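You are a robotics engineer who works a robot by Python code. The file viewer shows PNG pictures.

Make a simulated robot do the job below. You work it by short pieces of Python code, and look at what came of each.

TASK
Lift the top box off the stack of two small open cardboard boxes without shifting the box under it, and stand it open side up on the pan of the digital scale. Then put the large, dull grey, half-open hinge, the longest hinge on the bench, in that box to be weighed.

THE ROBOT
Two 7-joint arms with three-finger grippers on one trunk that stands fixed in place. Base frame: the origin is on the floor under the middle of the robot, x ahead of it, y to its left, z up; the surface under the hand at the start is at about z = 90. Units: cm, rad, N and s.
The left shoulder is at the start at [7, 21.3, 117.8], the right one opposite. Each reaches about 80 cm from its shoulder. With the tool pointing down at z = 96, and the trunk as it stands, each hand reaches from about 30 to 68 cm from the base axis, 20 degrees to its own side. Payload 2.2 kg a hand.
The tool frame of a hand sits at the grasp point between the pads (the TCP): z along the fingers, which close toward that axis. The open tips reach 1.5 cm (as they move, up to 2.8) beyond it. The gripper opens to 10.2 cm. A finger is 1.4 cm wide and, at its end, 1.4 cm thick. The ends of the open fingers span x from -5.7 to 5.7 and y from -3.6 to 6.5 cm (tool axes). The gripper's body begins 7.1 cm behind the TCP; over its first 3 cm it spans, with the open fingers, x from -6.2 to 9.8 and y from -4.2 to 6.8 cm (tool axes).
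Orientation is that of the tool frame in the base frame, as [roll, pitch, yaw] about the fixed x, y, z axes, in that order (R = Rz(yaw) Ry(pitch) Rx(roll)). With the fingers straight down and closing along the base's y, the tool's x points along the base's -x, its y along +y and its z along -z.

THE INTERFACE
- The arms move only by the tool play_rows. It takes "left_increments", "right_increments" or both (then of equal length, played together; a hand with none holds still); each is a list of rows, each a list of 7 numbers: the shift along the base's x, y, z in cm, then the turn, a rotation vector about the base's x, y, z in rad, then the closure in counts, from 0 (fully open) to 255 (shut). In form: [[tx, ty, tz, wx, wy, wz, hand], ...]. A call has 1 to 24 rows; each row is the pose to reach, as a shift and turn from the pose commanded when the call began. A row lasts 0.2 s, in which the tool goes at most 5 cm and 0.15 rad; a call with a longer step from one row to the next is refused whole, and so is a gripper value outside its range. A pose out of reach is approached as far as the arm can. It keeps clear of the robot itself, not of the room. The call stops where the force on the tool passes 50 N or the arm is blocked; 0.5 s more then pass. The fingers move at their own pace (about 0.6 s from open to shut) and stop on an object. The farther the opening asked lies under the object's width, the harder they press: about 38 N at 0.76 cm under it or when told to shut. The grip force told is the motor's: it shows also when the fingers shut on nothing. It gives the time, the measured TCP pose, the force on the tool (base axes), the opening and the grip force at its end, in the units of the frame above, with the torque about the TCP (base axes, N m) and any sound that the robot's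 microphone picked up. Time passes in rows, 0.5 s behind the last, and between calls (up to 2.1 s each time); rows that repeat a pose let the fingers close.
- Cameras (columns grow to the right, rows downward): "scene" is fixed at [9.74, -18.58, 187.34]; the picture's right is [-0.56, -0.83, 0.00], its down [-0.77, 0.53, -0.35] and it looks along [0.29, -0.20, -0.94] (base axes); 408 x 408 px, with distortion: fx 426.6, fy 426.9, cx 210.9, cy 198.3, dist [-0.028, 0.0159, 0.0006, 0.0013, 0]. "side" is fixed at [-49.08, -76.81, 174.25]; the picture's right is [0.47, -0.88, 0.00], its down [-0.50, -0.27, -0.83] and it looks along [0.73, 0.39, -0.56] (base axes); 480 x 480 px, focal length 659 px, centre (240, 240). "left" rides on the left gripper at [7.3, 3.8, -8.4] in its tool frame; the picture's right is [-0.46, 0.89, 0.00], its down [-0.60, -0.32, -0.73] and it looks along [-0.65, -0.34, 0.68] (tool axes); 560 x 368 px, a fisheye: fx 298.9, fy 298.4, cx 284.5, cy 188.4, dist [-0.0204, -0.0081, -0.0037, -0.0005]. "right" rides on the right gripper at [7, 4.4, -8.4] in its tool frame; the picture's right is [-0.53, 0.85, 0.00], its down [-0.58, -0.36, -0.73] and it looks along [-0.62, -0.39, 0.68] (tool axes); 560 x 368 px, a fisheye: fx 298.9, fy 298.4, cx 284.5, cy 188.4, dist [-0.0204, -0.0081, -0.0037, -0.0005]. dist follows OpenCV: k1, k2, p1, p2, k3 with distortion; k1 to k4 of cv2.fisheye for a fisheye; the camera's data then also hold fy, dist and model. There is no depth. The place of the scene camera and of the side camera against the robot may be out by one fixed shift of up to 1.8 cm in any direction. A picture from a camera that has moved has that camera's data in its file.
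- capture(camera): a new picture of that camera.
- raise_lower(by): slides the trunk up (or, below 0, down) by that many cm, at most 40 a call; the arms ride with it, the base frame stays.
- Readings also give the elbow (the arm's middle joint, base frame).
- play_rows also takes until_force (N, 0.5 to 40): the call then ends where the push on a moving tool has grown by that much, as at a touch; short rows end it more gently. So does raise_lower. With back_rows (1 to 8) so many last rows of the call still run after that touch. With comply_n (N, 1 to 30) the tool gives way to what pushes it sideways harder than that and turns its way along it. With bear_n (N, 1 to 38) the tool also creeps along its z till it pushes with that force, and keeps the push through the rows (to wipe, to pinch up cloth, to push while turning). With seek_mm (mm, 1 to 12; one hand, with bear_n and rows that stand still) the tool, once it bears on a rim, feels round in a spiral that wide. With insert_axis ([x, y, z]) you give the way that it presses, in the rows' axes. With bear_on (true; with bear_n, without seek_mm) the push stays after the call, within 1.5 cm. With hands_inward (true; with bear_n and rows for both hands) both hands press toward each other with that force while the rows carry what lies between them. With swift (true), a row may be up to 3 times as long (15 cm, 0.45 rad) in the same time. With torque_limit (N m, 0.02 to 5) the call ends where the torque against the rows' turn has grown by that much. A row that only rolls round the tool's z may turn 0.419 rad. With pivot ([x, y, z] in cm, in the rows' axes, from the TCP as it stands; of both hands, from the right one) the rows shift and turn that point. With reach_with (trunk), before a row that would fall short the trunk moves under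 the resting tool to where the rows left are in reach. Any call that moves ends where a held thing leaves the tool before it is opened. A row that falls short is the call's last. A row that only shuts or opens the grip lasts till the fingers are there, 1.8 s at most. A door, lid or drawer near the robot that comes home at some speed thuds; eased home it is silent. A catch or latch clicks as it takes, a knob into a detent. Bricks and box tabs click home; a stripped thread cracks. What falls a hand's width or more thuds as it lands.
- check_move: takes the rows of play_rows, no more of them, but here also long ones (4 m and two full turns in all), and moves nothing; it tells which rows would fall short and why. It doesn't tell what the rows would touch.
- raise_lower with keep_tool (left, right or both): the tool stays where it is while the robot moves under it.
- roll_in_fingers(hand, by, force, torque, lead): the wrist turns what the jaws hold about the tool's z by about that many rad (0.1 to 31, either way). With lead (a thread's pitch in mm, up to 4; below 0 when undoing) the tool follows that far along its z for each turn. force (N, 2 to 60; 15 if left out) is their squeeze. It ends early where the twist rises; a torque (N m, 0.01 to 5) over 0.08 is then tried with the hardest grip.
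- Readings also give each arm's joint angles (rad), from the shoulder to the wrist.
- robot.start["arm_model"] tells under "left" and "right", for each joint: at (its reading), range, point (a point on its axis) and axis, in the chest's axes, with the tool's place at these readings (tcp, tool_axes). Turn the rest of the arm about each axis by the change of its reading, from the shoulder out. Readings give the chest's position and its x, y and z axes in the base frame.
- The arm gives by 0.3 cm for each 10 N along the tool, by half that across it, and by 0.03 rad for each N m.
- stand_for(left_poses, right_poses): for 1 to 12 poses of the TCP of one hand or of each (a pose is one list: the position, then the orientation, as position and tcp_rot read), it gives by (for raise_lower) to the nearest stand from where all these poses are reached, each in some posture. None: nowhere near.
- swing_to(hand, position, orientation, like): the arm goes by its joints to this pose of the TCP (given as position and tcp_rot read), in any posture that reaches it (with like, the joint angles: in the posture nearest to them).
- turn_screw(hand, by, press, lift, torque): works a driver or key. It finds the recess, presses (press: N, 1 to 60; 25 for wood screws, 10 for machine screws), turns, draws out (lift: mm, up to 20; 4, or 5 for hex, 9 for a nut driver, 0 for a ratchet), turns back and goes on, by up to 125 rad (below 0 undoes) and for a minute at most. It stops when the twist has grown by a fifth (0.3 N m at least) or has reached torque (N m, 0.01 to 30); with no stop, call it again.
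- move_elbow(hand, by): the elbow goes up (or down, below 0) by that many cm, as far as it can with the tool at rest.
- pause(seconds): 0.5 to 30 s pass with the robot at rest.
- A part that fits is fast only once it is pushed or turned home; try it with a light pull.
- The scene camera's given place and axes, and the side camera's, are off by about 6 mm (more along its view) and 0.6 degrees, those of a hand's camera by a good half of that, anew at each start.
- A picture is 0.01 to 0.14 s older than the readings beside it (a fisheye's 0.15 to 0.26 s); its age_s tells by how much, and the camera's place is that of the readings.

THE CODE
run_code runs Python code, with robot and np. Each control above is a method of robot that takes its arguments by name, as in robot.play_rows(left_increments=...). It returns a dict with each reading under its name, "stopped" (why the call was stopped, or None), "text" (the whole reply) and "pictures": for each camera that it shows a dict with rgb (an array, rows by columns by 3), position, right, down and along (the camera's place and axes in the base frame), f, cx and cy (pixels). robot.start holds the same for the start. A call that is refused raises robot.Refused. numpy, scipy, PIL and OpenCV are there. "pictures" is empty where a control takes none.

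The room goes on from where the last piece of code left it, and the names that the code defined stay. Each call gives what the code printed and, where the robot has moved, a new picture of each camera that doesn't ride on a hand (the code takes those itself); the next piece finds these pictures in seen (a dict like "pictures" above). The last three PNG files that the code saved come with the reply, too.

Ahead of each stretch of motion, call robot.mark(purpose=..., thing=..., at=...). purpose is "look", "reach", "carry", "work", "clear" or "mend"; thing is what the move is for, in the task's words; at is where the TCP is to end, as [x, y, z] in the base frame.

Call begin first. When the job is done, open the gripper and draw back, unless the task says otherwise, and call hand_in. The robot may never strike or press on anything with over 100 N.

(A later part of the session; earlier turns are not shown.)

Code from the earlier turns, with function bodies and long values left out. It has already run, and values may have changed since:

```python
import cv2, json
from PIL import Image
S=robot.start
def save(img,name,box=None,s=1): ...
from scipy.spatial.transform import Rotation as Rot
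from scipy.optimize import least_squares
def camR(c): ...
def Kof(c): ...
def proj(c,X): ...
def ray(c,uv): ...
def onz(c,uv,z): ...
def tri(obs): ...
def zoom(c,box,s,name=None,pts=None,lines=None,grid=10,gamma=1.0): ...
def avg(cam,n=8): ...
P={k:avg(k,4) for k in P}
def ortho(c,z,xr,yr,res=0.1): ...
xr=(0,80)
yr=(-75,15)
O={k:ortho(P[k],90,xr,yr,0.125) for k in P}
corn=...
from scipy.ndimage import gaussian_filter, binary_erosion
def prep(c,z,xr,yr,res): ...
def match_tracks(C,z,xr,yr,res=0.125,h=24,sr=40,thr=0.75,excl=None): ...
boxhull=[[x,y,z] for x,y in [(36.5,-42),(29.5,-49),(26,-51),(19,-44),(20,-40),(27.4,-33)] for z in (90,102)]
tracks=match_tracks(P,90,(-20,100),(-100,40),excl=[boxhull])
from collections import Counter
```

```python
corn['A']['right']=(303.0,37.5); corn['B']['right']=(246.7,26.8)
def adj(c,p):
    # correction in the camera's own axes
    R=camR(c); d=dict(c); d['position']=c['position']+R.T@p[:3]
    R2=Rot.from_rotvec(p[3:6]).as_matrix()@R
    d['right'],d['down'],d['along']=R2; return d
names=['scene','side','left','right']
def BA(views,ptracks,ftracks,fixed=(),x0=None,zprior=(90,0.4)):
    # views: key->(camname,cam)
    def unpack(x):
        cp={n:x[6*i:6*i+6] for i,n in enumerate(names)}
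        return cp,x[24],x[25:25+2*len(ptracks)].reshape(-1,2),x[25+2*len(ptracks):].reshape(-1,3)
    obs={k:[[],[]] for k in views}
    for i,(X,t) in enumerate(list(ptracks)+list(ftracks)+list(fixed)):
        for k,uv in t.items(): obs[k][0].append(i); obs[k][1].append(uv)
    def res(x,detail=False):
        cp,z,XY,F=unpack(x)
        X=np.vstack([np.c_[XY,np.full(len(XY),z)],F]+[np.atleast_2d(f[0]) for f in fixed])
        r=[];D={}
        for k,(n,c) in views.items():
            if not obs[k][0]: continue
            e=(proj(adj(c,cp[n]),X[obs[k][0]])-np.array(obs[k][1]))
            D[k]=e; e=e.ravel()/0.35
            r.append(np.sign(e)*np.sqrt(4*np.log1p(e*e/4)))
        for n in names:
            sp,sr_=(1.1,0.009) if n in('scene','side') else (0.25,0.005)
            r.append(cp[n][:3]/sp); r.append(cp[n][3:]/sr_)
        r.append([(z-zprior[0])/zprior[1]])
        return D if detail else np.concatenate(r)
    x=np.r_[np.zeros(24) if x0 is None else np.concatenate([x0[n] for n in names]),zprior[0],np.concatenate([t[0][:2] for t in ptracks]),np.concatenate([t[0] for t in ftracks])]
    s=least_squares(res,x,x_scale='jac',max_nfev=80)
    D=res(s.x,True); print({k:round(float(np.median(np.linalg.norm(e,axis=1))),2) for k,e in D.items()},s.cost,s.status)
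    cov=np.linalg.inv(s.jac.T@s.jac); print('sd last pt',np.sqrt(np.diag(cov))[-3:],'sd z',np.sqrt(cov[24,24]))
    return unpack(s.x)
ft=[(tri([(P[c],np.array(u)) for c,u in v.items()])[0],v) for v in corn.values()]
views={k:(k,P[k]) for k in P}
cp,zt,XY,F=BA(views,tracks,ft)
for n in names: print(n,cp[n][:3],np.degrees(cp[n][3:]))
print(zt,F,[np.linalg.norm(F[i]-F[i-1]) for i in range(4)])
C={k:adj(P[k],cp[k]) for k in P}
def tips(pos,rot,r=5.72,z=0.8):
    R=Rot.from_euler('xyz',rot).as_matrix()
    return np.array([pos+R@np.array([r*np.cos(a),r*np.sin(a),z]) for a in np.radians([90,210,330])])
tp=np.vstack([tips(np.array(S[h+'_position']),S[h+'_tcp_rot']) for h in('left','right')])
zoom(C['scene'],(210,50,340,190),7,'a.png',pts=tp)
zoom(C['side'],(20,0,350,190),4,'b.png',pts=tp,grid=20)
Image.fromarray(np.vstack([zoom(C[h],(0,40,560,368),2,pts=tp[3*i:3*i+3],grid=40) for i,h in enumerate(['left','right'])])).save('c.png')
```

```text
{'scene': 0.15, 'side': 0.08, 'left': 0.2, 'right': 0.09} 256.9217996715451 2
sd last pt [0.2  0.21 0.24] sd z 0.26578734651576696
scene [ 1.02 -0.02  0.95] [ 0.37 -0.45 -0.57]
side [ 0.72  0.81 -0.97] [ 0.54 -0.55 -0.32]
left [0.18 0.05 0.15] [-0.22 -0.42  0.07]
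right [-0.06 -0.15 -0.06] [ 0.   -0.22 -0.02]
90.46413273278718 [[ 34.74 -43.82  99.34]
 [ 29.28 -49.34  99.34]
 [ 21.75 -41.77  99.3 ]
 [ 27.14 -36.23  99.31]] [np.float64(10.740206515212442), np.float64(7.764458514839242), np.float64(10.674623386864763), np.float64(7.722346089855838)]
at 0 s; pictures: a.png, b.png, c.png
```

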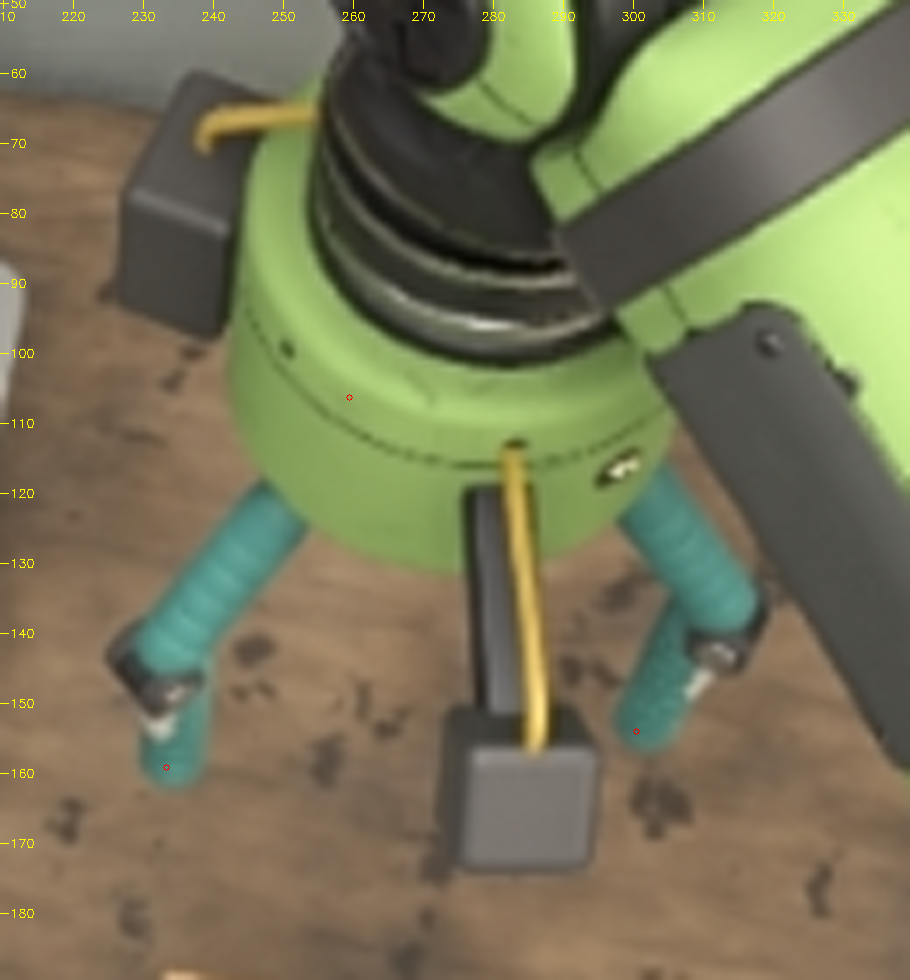

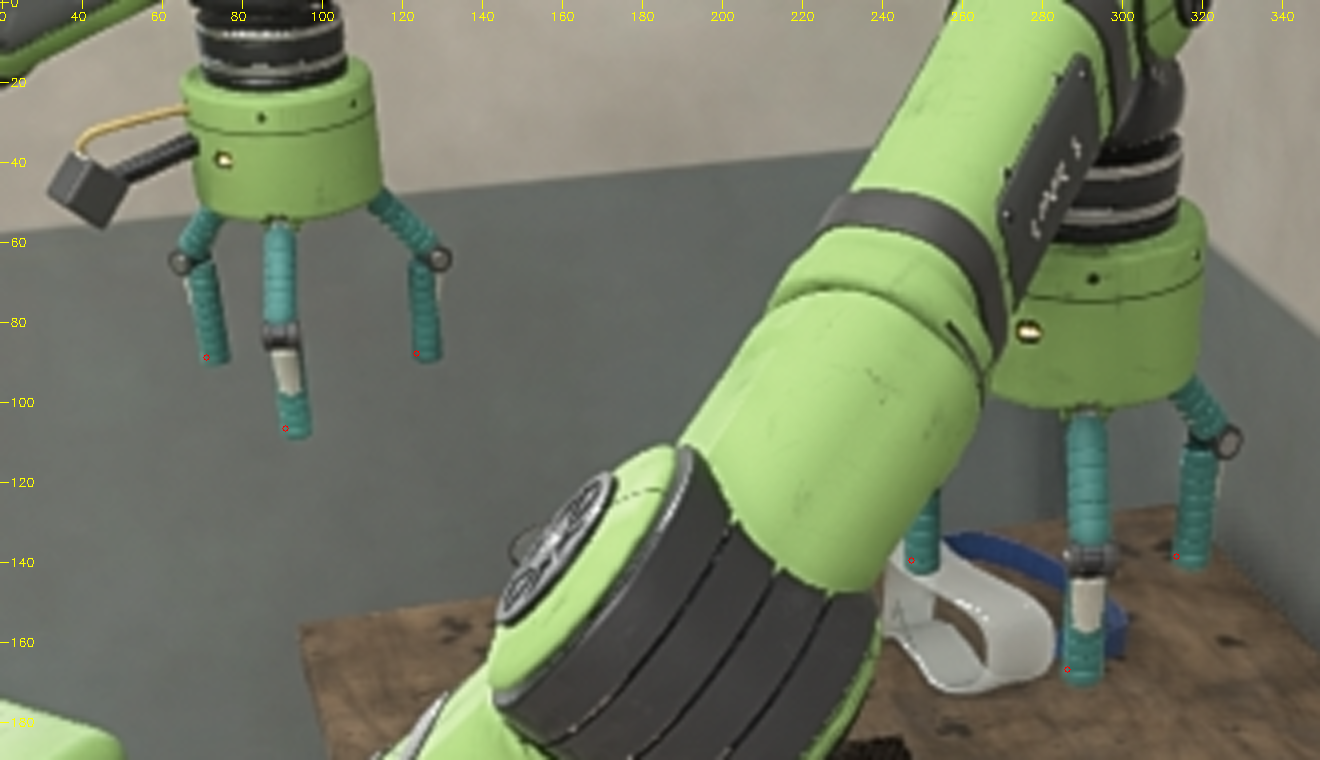

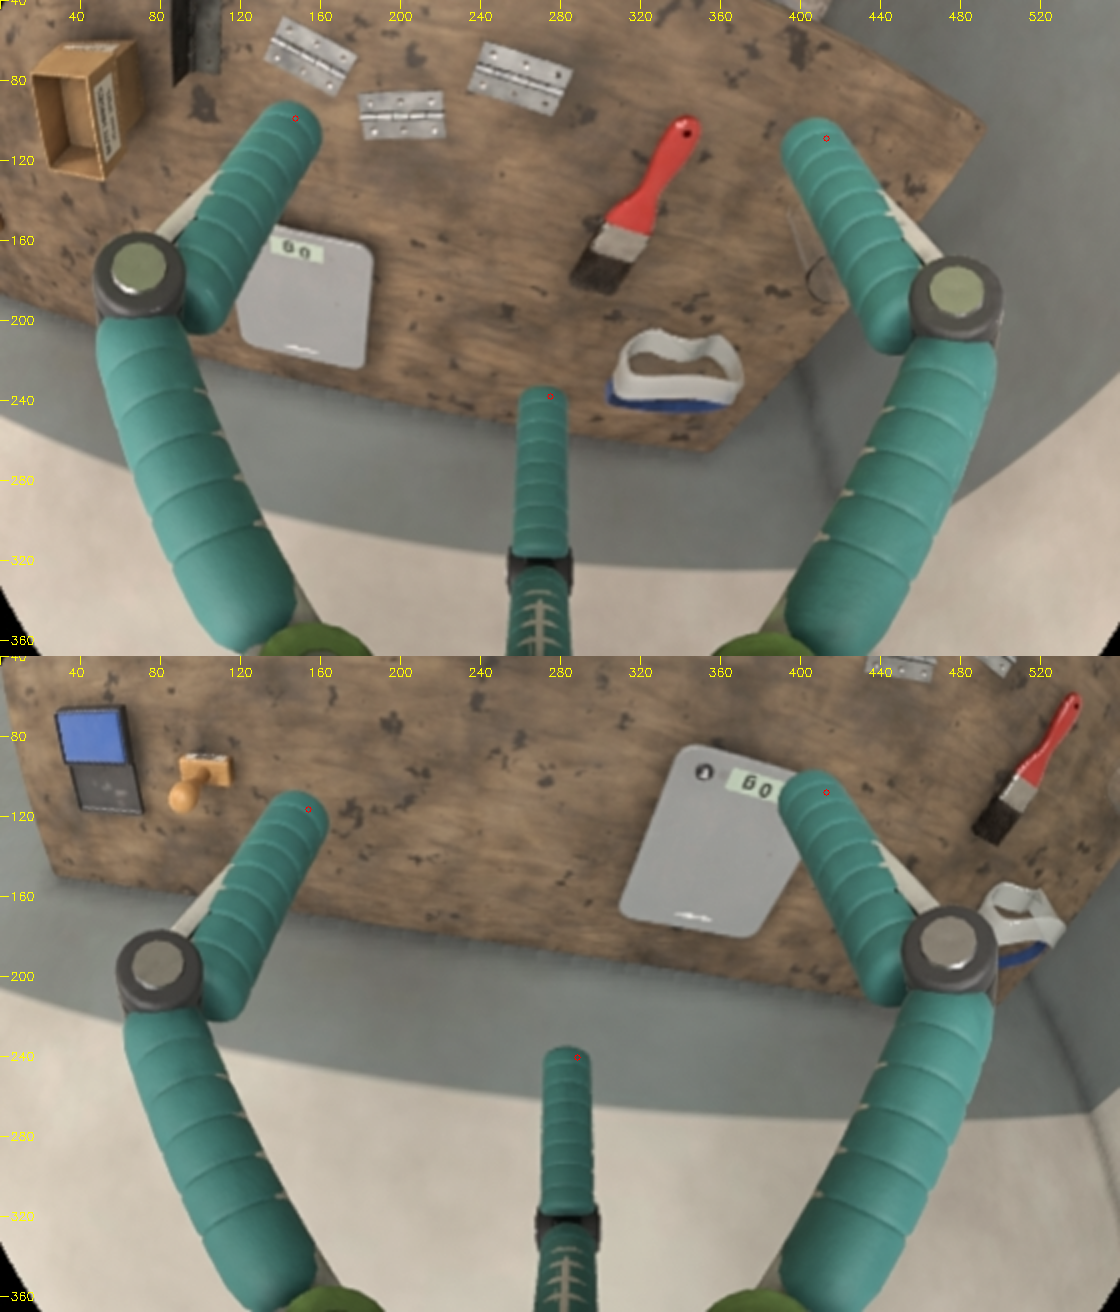

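```python
def zp(p,box,s): return np.array([box[0]+(p[0]+.5)/s-.5,box[1]+(p[1]+.5)/s-.5])
tp=np.vstack([tips(np.array(S[h+'_position']),S[h+'_tcp_rot'],r=5.72,z=1.35) for h in('left','right')])
print(proj(C['side'],tp),proj(C['scene'],tp))
sd=[(216,358.5),(427,356.5),(296,433),(921,565.5),(1193,562.5),(1083,677)]
fixed=[(tp[i],{'side':zp(sd[i],(20,0),4)}) for i in range(6)]
fixed[3][1]['scene']=zp((172,760),(210,50),7); fixed[5][1]['scene']=zp((648,725),(210,50),7)
cp,zt,XY,F=BA(views,tracks,ft,fixed,x0=cp)
for n in names: print(n,cp[n][:3],np.degrees(cp[n][3:]))
print(zt,F,[np.linalg.norm(F[i]-F[i-1]) for i in range(4)])
C={k:adj(P[k],cp[k]) for k in P}
print('button',tri([(C['right'],zp((401,196),(295,70),7)),(C['scene'],zp((636,362),(30,60),4)),(C['side'],zp((664,287),(150,200),4))]))
print('disp',tri([(C['right'],zp((472,253),(295,70),7)),(C['scene'],zp((600,339),(30,60),4)),(C['side'],zp((666,255),(150,200),4))]))
print('disp',tri([(C['right'],zp((504,180),(295,70),7)),(C['scene'],zp((594,375),(30,60),4)),(C['side'],zp((622,265),(150,200),4))]))
print('spot',tri([(C['right'],zp((628,485),(295,70),7)),(C['scene'],zp((501,236),(30,60),4)),(C['side'],zp((714,155),(150,200),4))]))
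print('low B',tri([(C['right'],zp((113,66),(215,0),7)),(C['scene'],zp((992,261),(170,180),9)),(C['side'],zp((1042,596),(175,280),8))]))
print('low C',tri([(C['scene'],zp((976,555),(170,180),9)),(C['side'],zp((702,692),(175,280),8))]))
def orthogrid(c,z,xr,yr,res,name=None,g=2,gamma=1):
    o=ortho(c,z,xr,yr,res).copy()
    if gamma!=1: o=(255*(o/255.)**gamma).astype(np.uint8)
    for x in range(int(np.ceil(xr[0])),int(xr[1])+1):
        for y in range(int(np.ceil(yr[0])),int(yr[1])+1):
            if x%g==0 and y%g==0: cv2.circle(o,(int(round((yr[1]-y)/res)),int(round((xr[1]-x)/res))),1,(255,255,0),-1)
        if x%g==0: cv2.putText(o,str(x),(2,int((xr[1]-x)/res)+4),0,0.4,(255,255,0),1)
    for y in range(int(np.ceil(yr[0])),int(yr[1])+1):
        if y%g==0: cv2.putText(o,str(y),(int((yr[1]-y)/res)-14,12),0,0.4,(255,255,0),1)
    if name: Image.fromarray(o).save(name)
    return o
orthogrid(C['scene'],92.3,(45,80),(-62,-27),0.035,'a.png')
zoom(C['right'],(90,80,470,330),3,'b.png',pts=tp[3:],grid=20)
```

```text
[[ 71.66  91.55]
 [123.84  90.72]
 [ 91.37 109.52]
 [247.38 143.04]
 [313.44 141.88]
 [286.31 170.31]] [[-58.45 270.28]
 [-18.39 211.61]
 [  9.84 264.71]
 [233.02 160.79]
 [259.01 108.21]
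 [299.66 155.62]]
{'scene': 0.16, 'side': 0.09, 'left': 0.22, 'right': 0.1} 273.84119196956004 2
sd last pt [0.09 0.06 0.12] sd z 0.13407082265733544
scene [1.04 0.15 1.53] [ 0.55 -0.28 -0.39]
side [0.59 0.99 0.1 ] [ 0.5  -0.35 -0.2 ]
left [ 0.15 -0.32  0.05] [-0.34 -0.57  0.17]
right [ 0.21 -0.56 -0.06] [-0.11 -0.4   0.09]
90.52673458473673 [[ 34.52 -43.29  99.33]
 [ 29.12 -48.78  99.32]
 [ 21.62 -41.32  99.29]
 [ 26.94 -35.81  99.31]] [np.float64(10.648048263045018), np.float64(7.703545219761463), np.float64(10.575737586988442), np.float64(7.663981151028883)]
button (array([ 50.98, -42.14,  92.38]), [array([0. , 0.2]), array([0. , 0.2]), array([ 0.1, -0. ])])
disp (array([ 53.55, -41.19,  92.35]), [array([-0. ,  0.3]), array([-0. ,  0.3]), array([ 0.1, -0. ])])
disp (array([ 51.76, -39.53,  92.37]), [array([-0.2, -0.2]), array([-0.2,  0.1]), array([ 0.2, -0.2])])
spot (array([ 63.17, -40.05,  92.32]), [array([0. , 0.1]), array([-0. ,  0.3]), array([ 0.2, -0.1])])
low B (array([ 26.08, -50.24,  94.86]), [array([-0.6,  0.1]), array([-0.4,  0.1]), array([ 0., -0.])])
low C (array([ 20.24, -45.26,  94.99]), [array([-0.1,  0.2]), array([ 0.3, -0.1])])
at 0 s; pictures: a.png, b.png
```

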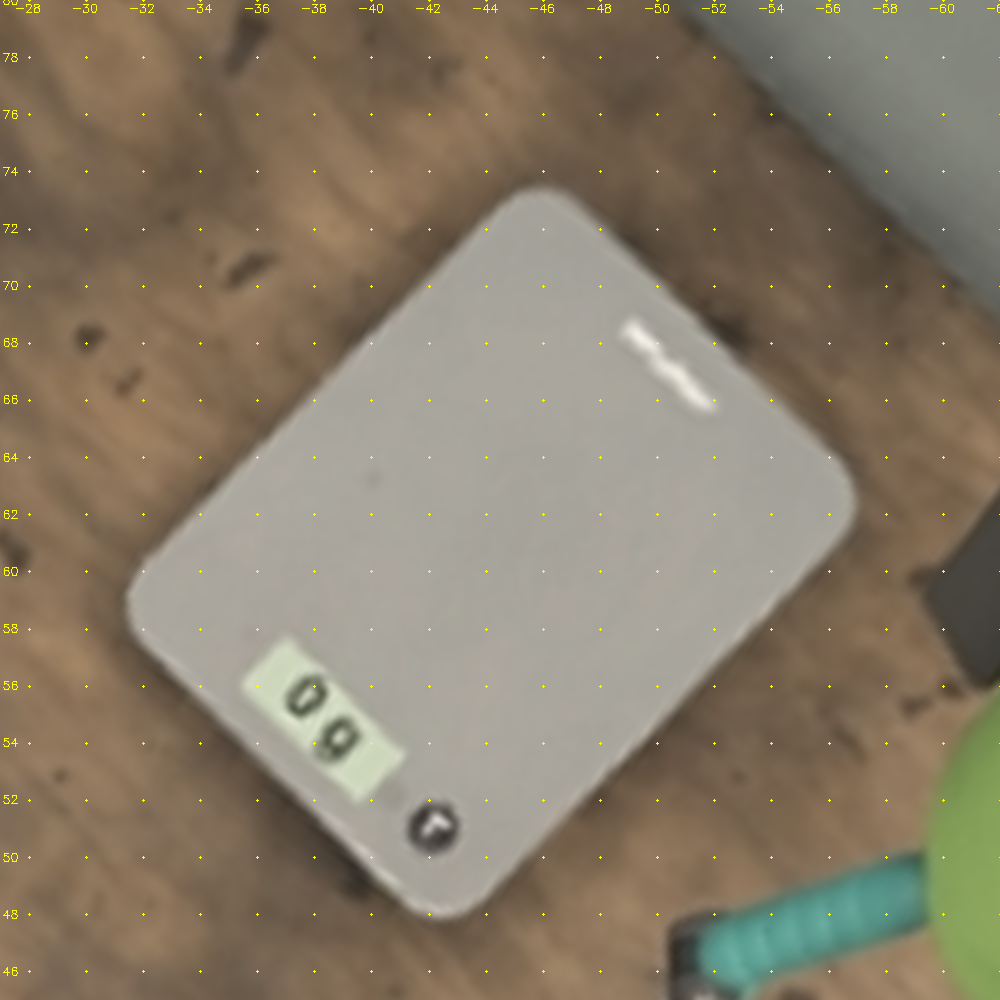

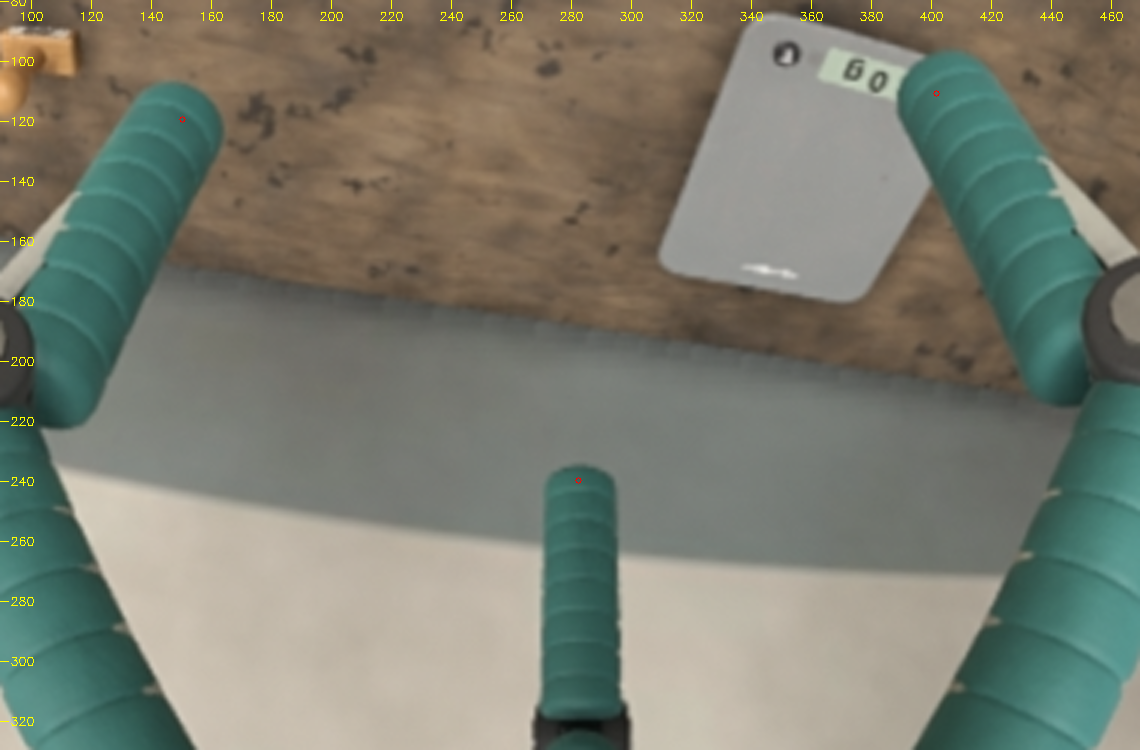

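```python
P2={k:avg(k,10) for k in ['scene','side','left']}
C.update({k:adj(P2[k],cp[k]) for k in P2})
zoom(C['scene'],(170,215,215,275),16,'a.png',grid=5,gamma=0.8)
zoom(C['side'],(178,295,240,335),16,'b.png',grid=5,gamma=0.55)
zoom(C['left'],(75,15,125,90),14,'c.png',grid=5,gamma=0.6)
```

```text
at 0 s; pictures: a.png, b.png, c.png
```

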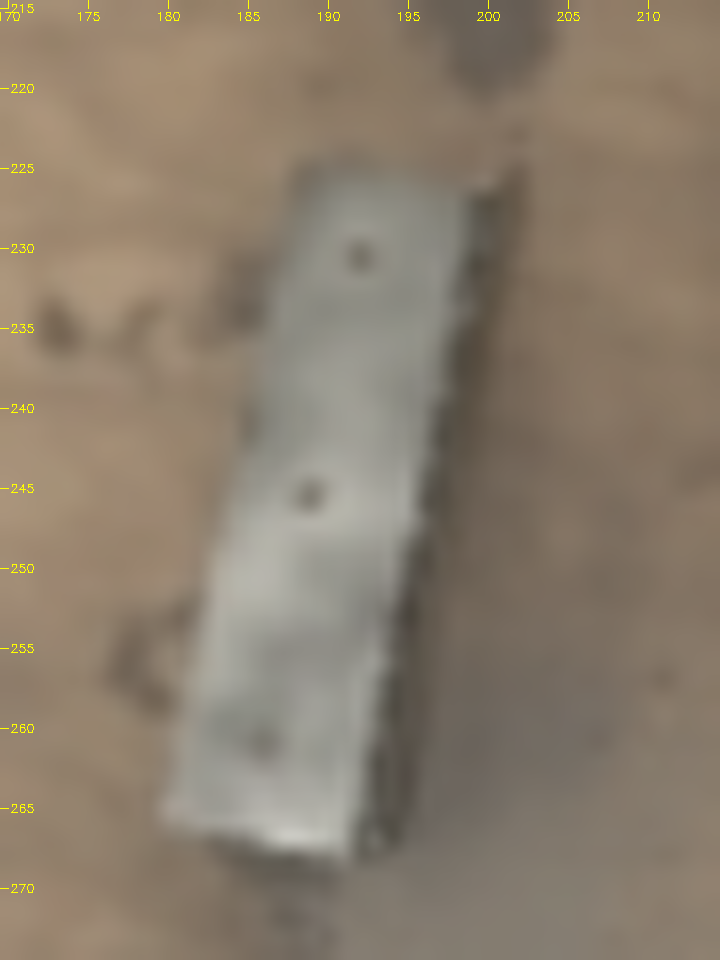

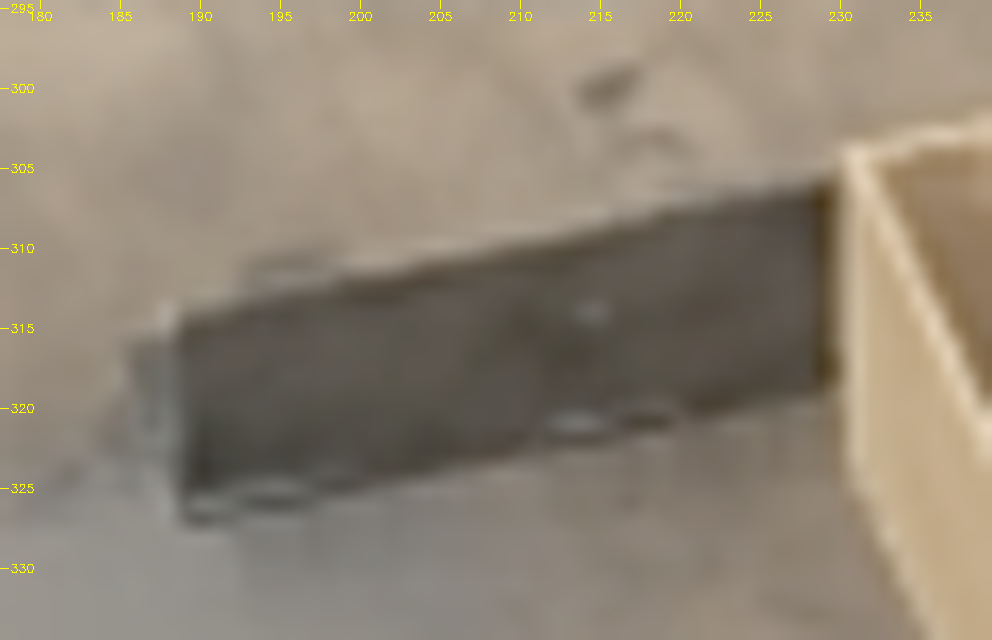

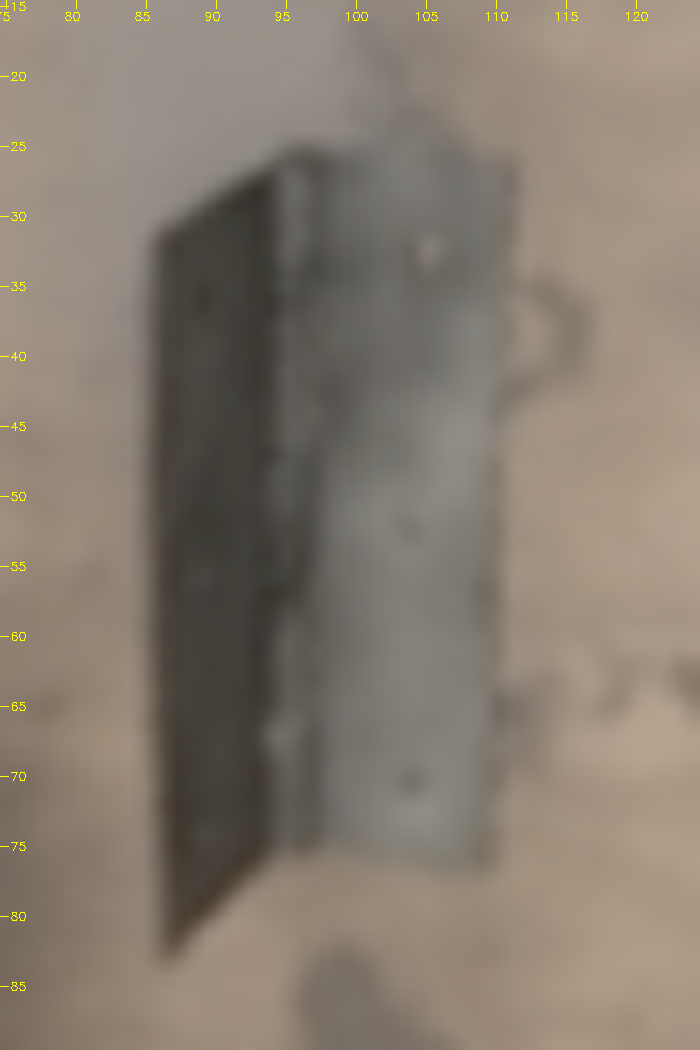

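```python
sc=lambda p:(C['scene'],zp(p,(170,215),16)); si=lambda p:(C['side'],zp(p,(178,295),16)); le=lambda p:(C['left'],zp(p,(75,15),14))
print('flat near',tri([sc((160,828)),si((128,345)),le((516,158))]))
print('flat far',tri([sc((295,158)),le((496,872))]))
print('top near',tri([si((172,322)),le((153,235))]))
X=tri([si((172,322)),le((153,235))])[0]
print('top far',onz(*le((164,966)),X[2]), proj(C['scene'],[X,onz(*le((164,966)),X[2])]))
print('knuckle near',tri([sc((375,860)),si((180,512)),le((295,148))]))
print('knuckle far',onz(*le((295,858)),90.85))
for a,b in [((361,257),(411,780)),((310,496),(409,527)),((264,743),(428,250))]: print('hole',tri([sc(a),le(b)]))
for pos in [(58,-41.6,97),(60,-43.5,97),(61,-44.5,97),(62,-45.4,97),(62,-45.4,103),(59,-48,97),(64.5,-42.3,97)]:
    print(pos,robot.stand_for(right_poses=[list(pos)+[np.pi,0,np.pi]])['text'])
p0=np.array(S['right_position'])
for pos in [(58,-41.6,97),(60,-43.5,97),(62,-45.4,97)]:
    print(robot.check_move(right_increments=[list(np.array(pos)-p0)+[0,0,0,0]])['text'])
```

```text
flat near (array([ 28.89, -24.83,  90.54]), [array([ 0.1, -0.2]), array([-0.6,  0.2]), array([-0. ,  0.4])])
flat far (array([ 35.92, -31.8 ,  90.49]), [array([0. , 0.1]), array([0. , 0.2])])
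top near (array([ 26.53, -27.18,  93.76]), [array([ 0., -0.]), array([ 0., -0.])])
top far [ 33.56 -34.21  93.76] [[193.6  265.89]
 [202.01 222.78]]
knuckle near (array([ 26.67, -27.03,  90.72]), [array([0.2, 0.2]), array([-0.1, -0.1]), array([0.2, 0.2])])
knuckle far [ 33.78 -33.9   90.85]
hole (array([ 34.12, -31.74,  90.66]), [array([0., 0.]), array([0., 0.])])
hole (array([ 31.55, -29.15,  90.8 ]), [array([0. , 0.1]), array([0. , 0.1])])
hole (array([ 28.98, -26.63,  90.49]), [array([0. , 0.3]), array([0. , 0.4])])
(58, -41.6, 97) by: 0.0
(60, -43.5, 97) by: None
(61, -44.5, 97) by: None
(62, -45.4, 97) by: None
(62, -45.4, 103) by: None
(59, -48, 97) by: None
(64.5, -42.3, 97) by: None
every row is in reach
right hand would fall short: row 1 (row 1: joint 1, 2 at its end (1 is at the shoulder); short by 2.3 cm and 0.0 rad; another posture of the arm reaches the last pose; with reach_with the robot looks for a place from which the rows are in reach)
right hand would fall short: row 1 (row 1: joint 1, 2 at its end (1 is at the shoulder); short by 5.2 cm and 0.0 rad; no clear posture reaches the last pose from here; it does with the tool turned by [0.0, -0.524, 0.0] rad about the base axes; with reach_with the robot looks for a place from which the rows are in reach)
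at 0 s; pictures: scene, side
```

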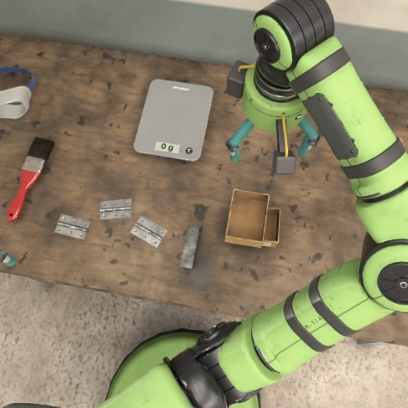

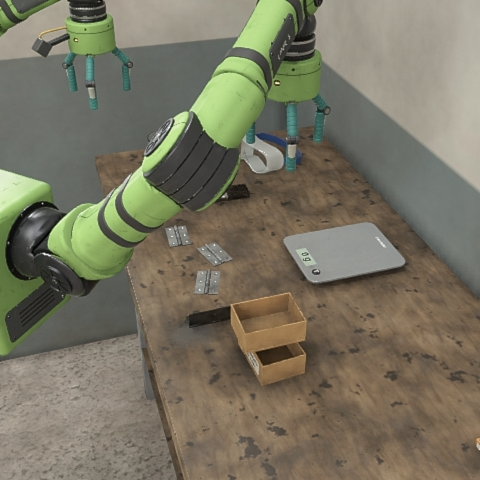

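```python
R0=Rot.from_euler('xyz',[np.pi,0,np.pi])
def ori(psi,tilt=0,az=-45):
    u=np.array([np.cos(np.radians(az)),np.sin(np.radians(az)),0])
    ax=np.cross([0,0,-1.],u)
    return Rot.from_rotvec(ax*np.radians(tilt))*Rot.from_euler('z',psi,degrees=True)*R0
cmd_p=np.array(S['right_position']); cmd_R=Rot.from_euler('xyz',S['right_tcp_rot'])
def row(p,R,g): return [float(v) for v in np.r_[np.array(p)-cmd_p,(R*cmd_R.inv()).as_rotvec()]]+[int(round(g))]
print(ori(-45,15).as_matrix())
for psi in (-45,15):
  for t in (8,12,16,20):
    way=[((24.1,-38.4,106),ori(-15)),((24.1,-38.4,98.8),ori(-15)),((24.1,-38.4,103),ori(-15)),((57.3,-41.1,100),ori(-13)),((57.3,-41.1,96.2),ori(-13)),((57,-41,102),ori(-13)),
     ((30,-30.8,100),ori(psi,t)),((30,-30.8,94),ori(psi,t)),((32,-31,102),ori(psi,t)),((60.5,-45.5,102),ori(psi+2,t,-43)),((60.5,-45.5,96),ori(psi+2,t,-43))]
    print(psi,t,robot.check_move(right_increments=[row(p,R,160) for p,R in way])['text'])
```

```text
[[-0.68  0.71  0.18]
 [ 0.68  0.71 -0.18]
 [-0.26  0.   -0.97]]
-45 8 right hand would fall short: row 7, 8, 9, 11 (row 7: joint 4 at its end (1 is at the shoulder); short by 1.0 cm and 0.017 rad; another posture of the arm reaches the last pose; with reach_with the robot looks for a place from which the rows are in reach)
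-45 12 right hand would fall short: row 7, 8, 9 (row 7: joint 4 at its end (1 is at the shoulder); short by 2.2 cm and 0.052 rad; another posture of the arm reaches the last pose; with reach_with the robot looks for a place from which the rows are in reach)
-45 16 right hand would fall short: row 7, 8, 9 (row 7: joint 4 at its end (1 is at the shoulder); short by 3.3 cm and 0.07 rad; another posture of the arm reaches the last pose; with reach_with the robot looks for a place from which the rows are in reach)
-45 20 right hand would fall short: row 7, 8, 9 (row 7: joint 4 at its end (1 is at the shoulder); short by 4.3 cm and 0.105 rad; another posture of the arm reaches the last pose; with reach_with the robot looks for a place from which the rows are in reach)
15 8 right hand would fall short: row 7, 8, 9, 11 (row 7: joint 4 at its end (1 is at the shoulder); short by 1.0 cm and 0.017 rad; another posture of the arm reaches the last pose; with reach_with the robot looks for a place from which the rows are in reach)
15 12 right hand would fall short: row 7, 8, 9 (row 7: joint 4 at its end (1 is at the shoulder); short by 2.2 cm and 0.035 rad; another posture of the arm reaches the last pose; with reach_with the robot looks for a place from which the rows are in reach)
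15 16 right hand would fall short: row 7, 8, 9 (row 7: joint 4 at its end (1 is at the shoulder); short by 3.2 cm and 0.052 rad; another posture of the arm reaches the last pose; with reach_with the robot looks for a place from which the rows are in reach)
15 20 right hand would fall short: row 7, 8, 9 (row 7: joint 4 at its end (1 is at the shoulder); short by 4.1 cm and 0.087 rad; another posture of the arm reaches the last pose; with reach_with the robot looks for a place from which the rows are in reach)
at 0 s; pictures: scene, side
```

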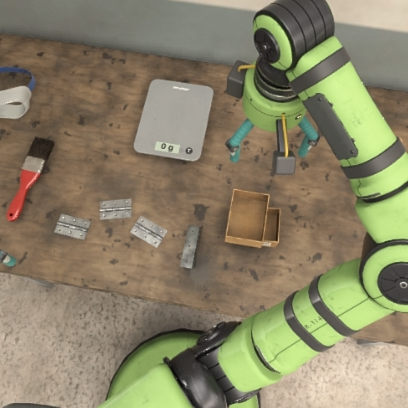

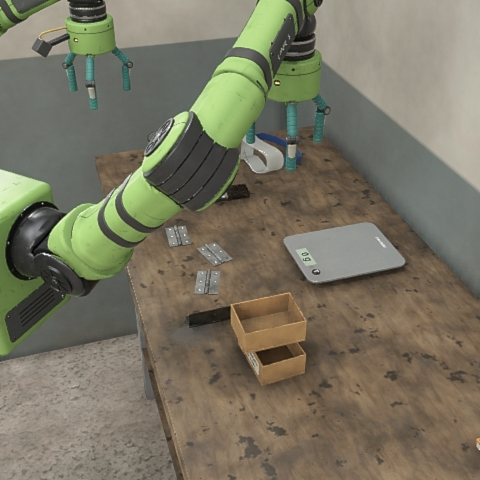

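```python
for dz in (-6,-9,-12,-15,8):
  for t in (8,10,12,14,17):
    psi=-45
    way=[((24.1,-38.4,106),ori(-15)),((24.1,-38.4,98.8),ori(-15)),((24.1,-38.4,103),ori(-15)),((57.6,-41.3,100),ori(-13)),((57.6,-41.3,96.0),ori(-13)),((57,-41,102),ori(-13)),
     ((30,-30.8,100),ori(psi,t)),((30,-30.8,93.6),ori(psi,t)),((32,-31,102),ori(psi,t)),((60.8,-45.6,102),ori(psi+2,t,-43)),((60.8,-45.6,95.5),ori(psi+2,t,-43))]
    print(dz,t,robot.check_move(right_increments=[row(np.array(p)-[0,0,dz],R,160) for p,R in way])['text'][:150])
```

```text
-6 8 right hand would fall short: row 8 (row 8: joint 4 at its end (1 is at the shoulder); short by 4.3 cm and 0.0 rad; another posture of the arm reaches 
-6 10 right hand would fall short: row 8 (row 8: joint 4 at its end (1 is at the shoulder); short by 6.0 cm and 0.0 rad; another posture of the arm reaches 
-6 12 right hand would fall short: row 7, 8, 9 (row 7: joint 4 at its end (1 is at the shoulder); short by 0.6 cm and 0.017 rad; another posture of the arm 
-6 14 right hand would fall short: row 7, 8, 9 (row 7: joint 4 at its end (1 is at the shoulder); short by 1.2 cm and 0.017 rad; another posture of the arm 
-6 17 right hand would fall short: row 7, 8, 9 (row 7: joint 4 at its end (1 is at the shoulder); short by 2.1 cm and 0.052 rad; another posture of the arm 
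-9 8 right hand would fall short: row 8 (row 8: joint 4 at its end (1 is at the shoulder); short by 1.1 cm and 0.0 rad; another posture of the arm reaches 
-9 10 right hand would fall short: row 8 (row 8: joint 4 at its end (1 is at the shoulder); short by 3.2 cm and 0.0 rad; another posture of the arm reaches 
-9 12 right hand would fall short: row 8 (row 8: joint 4 at its end (1 is at the shoulder); short by 5.0 cm and 0.0 rad; another posture of the arm reaches 
-9 14 right hand would fall short: row 8 (row 8: joint 4 at its end (1 is at the shoulder); short by 6.5 cm and 0.0 rad; another posture of the arm reaches 
-9 17 right hand would fall short: row 7, 8, 9 (row 7: joint 4 at its end (1 is at the shoulder); short by 1.0 cm and 0.017 rad; another posture of the arm 
-12 8 right hand would fall short: row 10 (row 10: joint 1, 2 at its end (1 is at the shoulder); short by 1.0 cm and 0.0 rad; another posture of the arm rea
-12 10 right hand would fall short: row 10 (row 10: joint 2 at its end (1 is at the shoulder); short by 0.6 cm and 0.0 rad; another posture of the arm reache
-12 12 right hand would fall short: row 8 (row 8: joint 4 at its end (1 is at the shoulder); short by 1.8 cm and 0.0 rad; another posture of the arm reaches 
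-12 14 right hand would fall short: row 8 (row 8: joint 4 at its end (1 is at the shoulder); short by 3.1 cm and 0.0 rad; another posture of the arm reaches 
-12 17 right hand would fall short: row 8 (row 8: joint 4 at its end (1 is at the shoulder); short by 5.1 cm and 0.0 rad; another posture of the arm reaches 
-15 8 right hand would fall short: row 10, 11 (row 10: joint 2 at its end (1 is at the shoulder); short by 2.2 cm and 0.0 rad; another posture of the arm re
-15 10 right hand would fall short: row 10 (row 10: joint 1, 2 at its end (1 is at the shoulder); short by 1.2 cm and 0.0 rad; another posture of the arm rea
-15 12 right hand would fall short: row 10 (row 10: joint 2 at its end (1 is at the shoulder); short by 0.7 cm and 0.0 rad; another posture of the arm reache
-15 14 every row is in reach
-15 17 right hand would fall short: row 8 (row 8: joint 4 at its end (1 is at the shoulder); short by 2.1 cm and 0.0 rad; another posture of the arm reaches 
8 8 right hand would fall short: row 7 (row 7: joint 4 at its end (1 is at the shoulder); short by 0.8 cm and 0.017 rad; another posture of the arm reache
8 10 right hand would fall short: row 7, 8 (row 7: joint 4 at its end (1 is at the shoulder); short by 1.4 cm and 0.017 rad; another posture of the arm rea
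8 12 right hand would fall short: row 7, 8, 9 (row 7: joint 4 at its end (1 is at the shoulder); short by 2.0 cm and 0.035 rad; another posture of the arm 
8 14 right hand would fall short: row 7, 8, 9 (row 7: joint 4 at its end (1 is at the shoulder); short by 2.5 cm and 0.052 rad; another posture of the arm 
8 17 right hand would fall short: row 7, 8, 9 (row 7: joint 4 at its end (1 is at the shoulder); short by 3.2 cm and 0.07 rad; another posture of the arm r
at 0 s; pictures: scene, side
```

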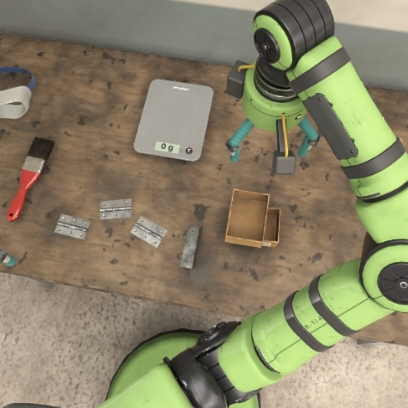

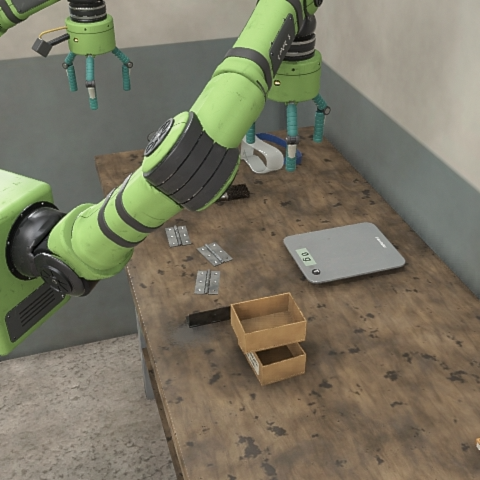

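```python
for dz,dz2 in ((-15,-15),(-17,-17),(-19,-19),(-16,-8)):
  for t in (13,15,17,20):
   for m in (0,1):
    psi=-45
    way=[((24.1,-38.4,106-dz),ori(-15)),((24.1,-38.4,98.8-dz),ori(-15)),((24.1,-38.4,103-dz),ori(-15)),((57.6,-41.3,100-dz),ori(-13)),((57.6,-41.3,96.0-dz),ori(-13)),((57,-41,102-dz),ori(-13)),
     ((29.9-m,-30.9,100-dz),ori(psi,t)),((29.9-m,-30.9,94.2-dz),ori(psi,t)),((29.9-m,-30.9,(102 if dz==dz2 else 94.2)-dz),ori(psi,t)),((60.6+m,-45.6,101.3-dz2),ori(psi+2,t,-43)),((60.6+m,-45.6,96-dz2),ori(psi+2,t,-43))]
    print(dz,dz2,t,m,robot.check_move(right_increments=[row(np.array(p),R,160) for p,R in way])['text'][:130])
```

```text
-15 -15 13 0 every row is in reach
-15 -15 13 1 right hand would fall short: row 8, 10 (row 8: joint 4 at its end (1 is at the shoulder); short by 0.6 cm and 0.0 rad; another pos
-15 -15 15 0 every row is in reach
-15 -15 15 1 right hand would fall short: row 8 (row 8: joint 4 at its end (1 is at the shoulder); short by 1.8 cm and 0.0 rad; another posture
-15 -15 17 0 right hand would fall short: row 8 (row 8: joint 4 at its end (1 is at the shoulder); short by 1.5 cm and 0.0 rad; another posture
-15 -15 17 1 right hand would fall short: row 8 (row 8: joint 4 at its end (1 is at the shoulder); short by 2.9 cm and 0.0 rad; another posture
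-15 -15 20 0 right hand would fall short: row 8 (row 8: joint 4 at its end (1 is at the shoulder); short by 3.0 cm and 0.0 rad; another posture
-15 -15 20 1 right hand would fall short: row 8 (row 8: joint 4 at its end (1 is at the shoulder); short by 4.3 cm and 0.0 rad; another posture
-17 -17 13 0 right hand would fall short: row 4, 6, 10 (row 4: joint 2 at its end (1 is at the shoulder); short by 0.8 cm and 0.0 rad; another 
-17 -17 13 1 right hand would fall short: row 4, 6, 10, 11 (row 4: joint 2 at its end (1 is at the shoulder); short by 0.8 cm and 0.0 rad; anot
-17 -17 15 0 right hand would fall short: row 4, 6 (row 4: joint 2 at its end (1 is at the shoulder); short by 0.8 cm and 0.0 rad; another post
-17 -17 15 1 right hand would fall short: row 4, 6, 10 (row 4: joint 2 at its end (1 is at the shoulder); short by 0.8 cm and 0.0 rad; another 
-17 -17 17 0 right hand would fall short: row 4, 6 (row 4: joint 2 at its end (1 is at the shoulder); short by 0.8 cm and 0.0 rad; another post
-17 -17 17 1 right hand would fall short: row 4, 6, 8 (row 4: joint 2 at its end (1 is at the shoulder); short by 0.8 cm and 0.0 rad; another p
-17 -17 20 0 right hand would fall short: row 4, 6, 8 (row 4: joint 2 at its end (1 is at the shoulder); short by 0.8 cm and 0.0 rad; another p
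-17 -17 20 1 right hand would fall short: row 4, 6, 8 (row 4: joint 2 at its end (1 is at the shoulder); short by 0.8 cm and 0.0 rad; another p
-19 -19 13 0 right hand would fall short: row 4, 6, 10 (row 4: joint 2 at its end (1 is at the shoulder); short by 1.8 cm and 0.0 rad; another 
-19 -19 13 1 right hand would fall short: row 4, 6, 10, 11 (row 4: joint 2 at its end (1 is at the shoulder); short by 1.8 cm and 0.0 rad; anot
-19 -19 15 0 right hand would fall short: row 4, 6, 10 (row 4: joint 2 at its end (1 is at the shoulder); short by 1.8 cm and 0.0 rad; another 
-19 -19 15 1 right hand would fall short: row 4, 6, 10, 11 (row 4: joint 2 at its end (1 is at the shoulder); short by 1.8 cm and 0.0 rad; anot
-19 -19 17 0 right hand would fall short: row 4, 6 (row 4: joint 2 at its end (1 is at the shoulder); short by 1.8 cm and 0.0 rad; another post
-19 -19 17 1 right hand would fall short: row 4, 6, 10 (row 4: joint 2 at its end (1 is at the shoulder); short by 1.8 cm and 0.0 rad; another 
-19 -19 20 0 right hand would fall short: row 4, 6 (row 4: joint 2 at its end (1 is at the shoulder); short by 1.8 cm and 0.0 rad; another post
-19 -19 20 1 right hand would fall short: row 4, 6 (row 4: joint 2 at its end (1 is at the shoulder); short by 1.8 cm and 0.0 rad; another post
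-16 -8 13 0 right hand would fall short: row 4 (row 4: joint 2 at its end (1 is at the shoulder); short by 0.6 cm and 0.0 rad; another posture
-16 -8 13 1 right hand would fall short: row 4 (row 4: joint 2 at its end (1 is at the shoulder); short by 0.6 cm and 0.0 rad; another posture
-16 -8 15 0 right hand would fall short: row 4 (row 4: joint 2 at its end (1 is at the shoulder); short by 0.6 cm and 0.0 rad; another posture
-16 -8 15 1 right hand would fall short: row 4, 8, 9 (row 4: joint 2 at its end (1 is at the shoulder); short by 0.6 cm and 0.0 rad; another p
-16 -8 17 0 right hand would fall short: row 4, 8, 9 (row 4: joint 2 at its end (1 is at the shoulder); short by 0.6 cm and 0.0 rad; another p
-16 -8 17 1 right hand would fall short: row 4, 8, 9 (row 4: joint 2 at its end (1 is at the shoulder); short by 0.6 cm and 0.0 rad; another p
-16 -8 20 0 right hand would fall short: row 4, 8, 9 (row 4: joint 2 at its end (1 is at the shoulder); short by 0.6 cm and 0.0 rad; another p
-16 -8 20 1 right hand would fall short: row 4, 8, 9 (row 4: joint 2 at its end (1 is at the shoulder); short by 0.6 cm and 0.0 rad; another p
at 0 s; pictures: scene, side
```

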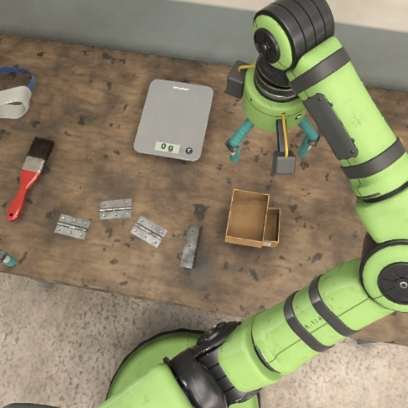

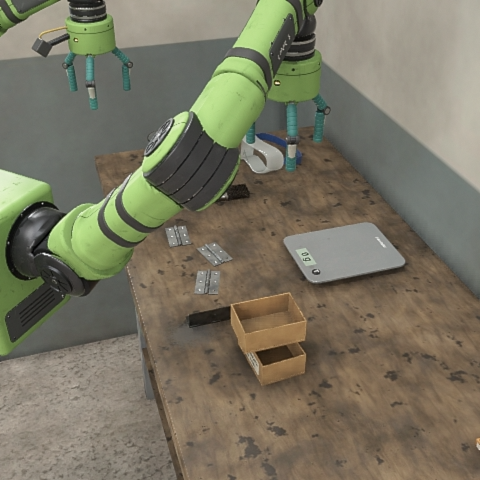

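```python
for dz in (-15,-8):
    for z in (96,99,102):
        print(dz,z,robot.check_move(right_increments=[row((24.1,-38.4,103-dz),ori(-15),160),row((61.3,-42.8,z-dz),ori(-13),160)])['text'][:130])
A,B,Cc,D=F
u=((A-D)+(B-Cc))[:2]; u/=np.linalg.norm(u); v=((A-B)+(D-Cc))[:2]; v/=np.linalg.norm(v)
print(np.degrees(np.arctan2(u[1],u[0])),np.degrees(np.arctan2(v[1],v[0]))-90)
az=-44.5; u=np.array([np.cos(np.radians(az)),np.sin(np.radians(az)),0])
G=(Cc+D)/2-0.27*u; G[2]=98.8; print(G)
cmd_g=0
def brief(r):
    print('t',r['time'],'stopped',r['stopped'],'|',{k[6:]:r[k] for k in r if k.startswith('right_')},'chest',r['chest position'])
def ease(n): 
    t=np.arange(1,n+1)/n; return t*t*(3-2*t)
def play(poses,**kw):
    global cmd_p,cmd_R,cmd_g,last
    r=robot.play_rows(right_increments=[row(*q) for q in poses],**kw)
    if r['stopped'] is None: cmd_p,cmd_R,cmd_g=np.array(poses[-1][0],float),poses[-1][1],poses[-1][2]
    else: cmd_p=np.array(r['right_position']); cmd_R=Rot.from_euler('xyz',r['right_tcp_rot'])
    brief(r); last=r; return r
def line(p,R,g,n):
    w=(R*cmd_R.inv()).as_rotvec()
    return [(cmd_p+(np.array(p)-cmd_p)*s,Rot.from_rotvec(w*s)*cmd_R,g) for s in ease(n)]
robot.mark(purpose='reach',thing='top box of the stack',at=[float(x) for x in G])
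r=robot.raise_lower(by=-15); brief(r)
cmd_p=cmd_p+[0,0,-15]
V={'r1':avg('right',4)}
if r['stopped'] is None:
    play(line(G+[0,0,5.5],ori(az+30),160,7))
    print(cmd_p,cmd_R.as_euler('xyz'))
    V['r2']=avg('right',4)
    boxlines=[(F[i],F[i-1]) for i in range(4)]
    zoom(adj(V['r1'],cp['right']),(0,0,560,368),2,'a.png',lines=boxlines,grid=40)
    zoom(adj(V['r2'],cp['right']),(120,0,440,300),4,'b.png',lines=boxlines,grid=20)
```

```text
-15 96 right hand would fall short: row 2 (row 2: joint 1, 2 at its end (1 is at the shoulder); short by 2.9 cm and 0.0 rad; the last pos
-15 99 right hand would fall short: row 2 (row 2: joint 1, 2 at its end (1 is at the shoulder); short by 3.5 cm and 0.0 rad; the last pos
-15 102 right hand would fall short: row 2 (row 2: joint 1, 2 at its end (1 is at the shoulder); short by 4.5 cm and 0.0 rad; the last pos
-8 96 right hand would fall short: row 2 (row 2: joint 1, 2 at its end (1 is at the shoulder); short by 2.1 cm and 0.0 rad; the last pos
-8 99 right hand would fall short: row 2 (row 2: joint 1, 2 at its end (1 is at the shoulder); short by 2.2 cm and 0.0 rad; the last pos
-8 102 right hand would fall short: row 2 (row 2: joint 1, 2 at its end (1 is at the shoulder); short by 2.5 cm and 0.0 rad; the last pos
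-44.76802424497951 -44.26102540970333
[ 24.09 -38.37  98.8 ]
t 2.4 stopped None | {'position': [29.48, -43.55, 116.09], 'tcp_rot': [3.14, -0.001, -3.141], 'contact_force': [-0.4, -0.8, 0.1], 'torque': [0.01, 0.04, -0.01], 'opening': 9.95, 'gripper_force': 0.1, 'joint angles': [0.23, 2.337, 0.169, 1.471, 2.344, -1.991, 0.047], 'elbow': [4.92, -42.59, 124.15]} chest [0.03, 0.04, 102.91]
t 4.3 stopped None | {'position': [24.05, -38.32, 104.27], 'tcp_rot': [-3.138, 0.004, 2.891], 'contact_force': [-0.4, -0.5, -0.2], 'torque': [0.01, -0.01, 0.0], 'opening': 3.57, 'gripper_force': 0.0, 'joint angles': [0.668, 2.251, -0.178, 2.133, 2.334, -1.731, 0.579], 'elbow': [-2.38, -45.15, 119.06]} chest [-0.06, -0.01, 102.63]
[ 24.09 -38.37 104.3 ] [3.14 0.   2.89]
at 4 s; pictures: scene, side, a.png, b.png
```

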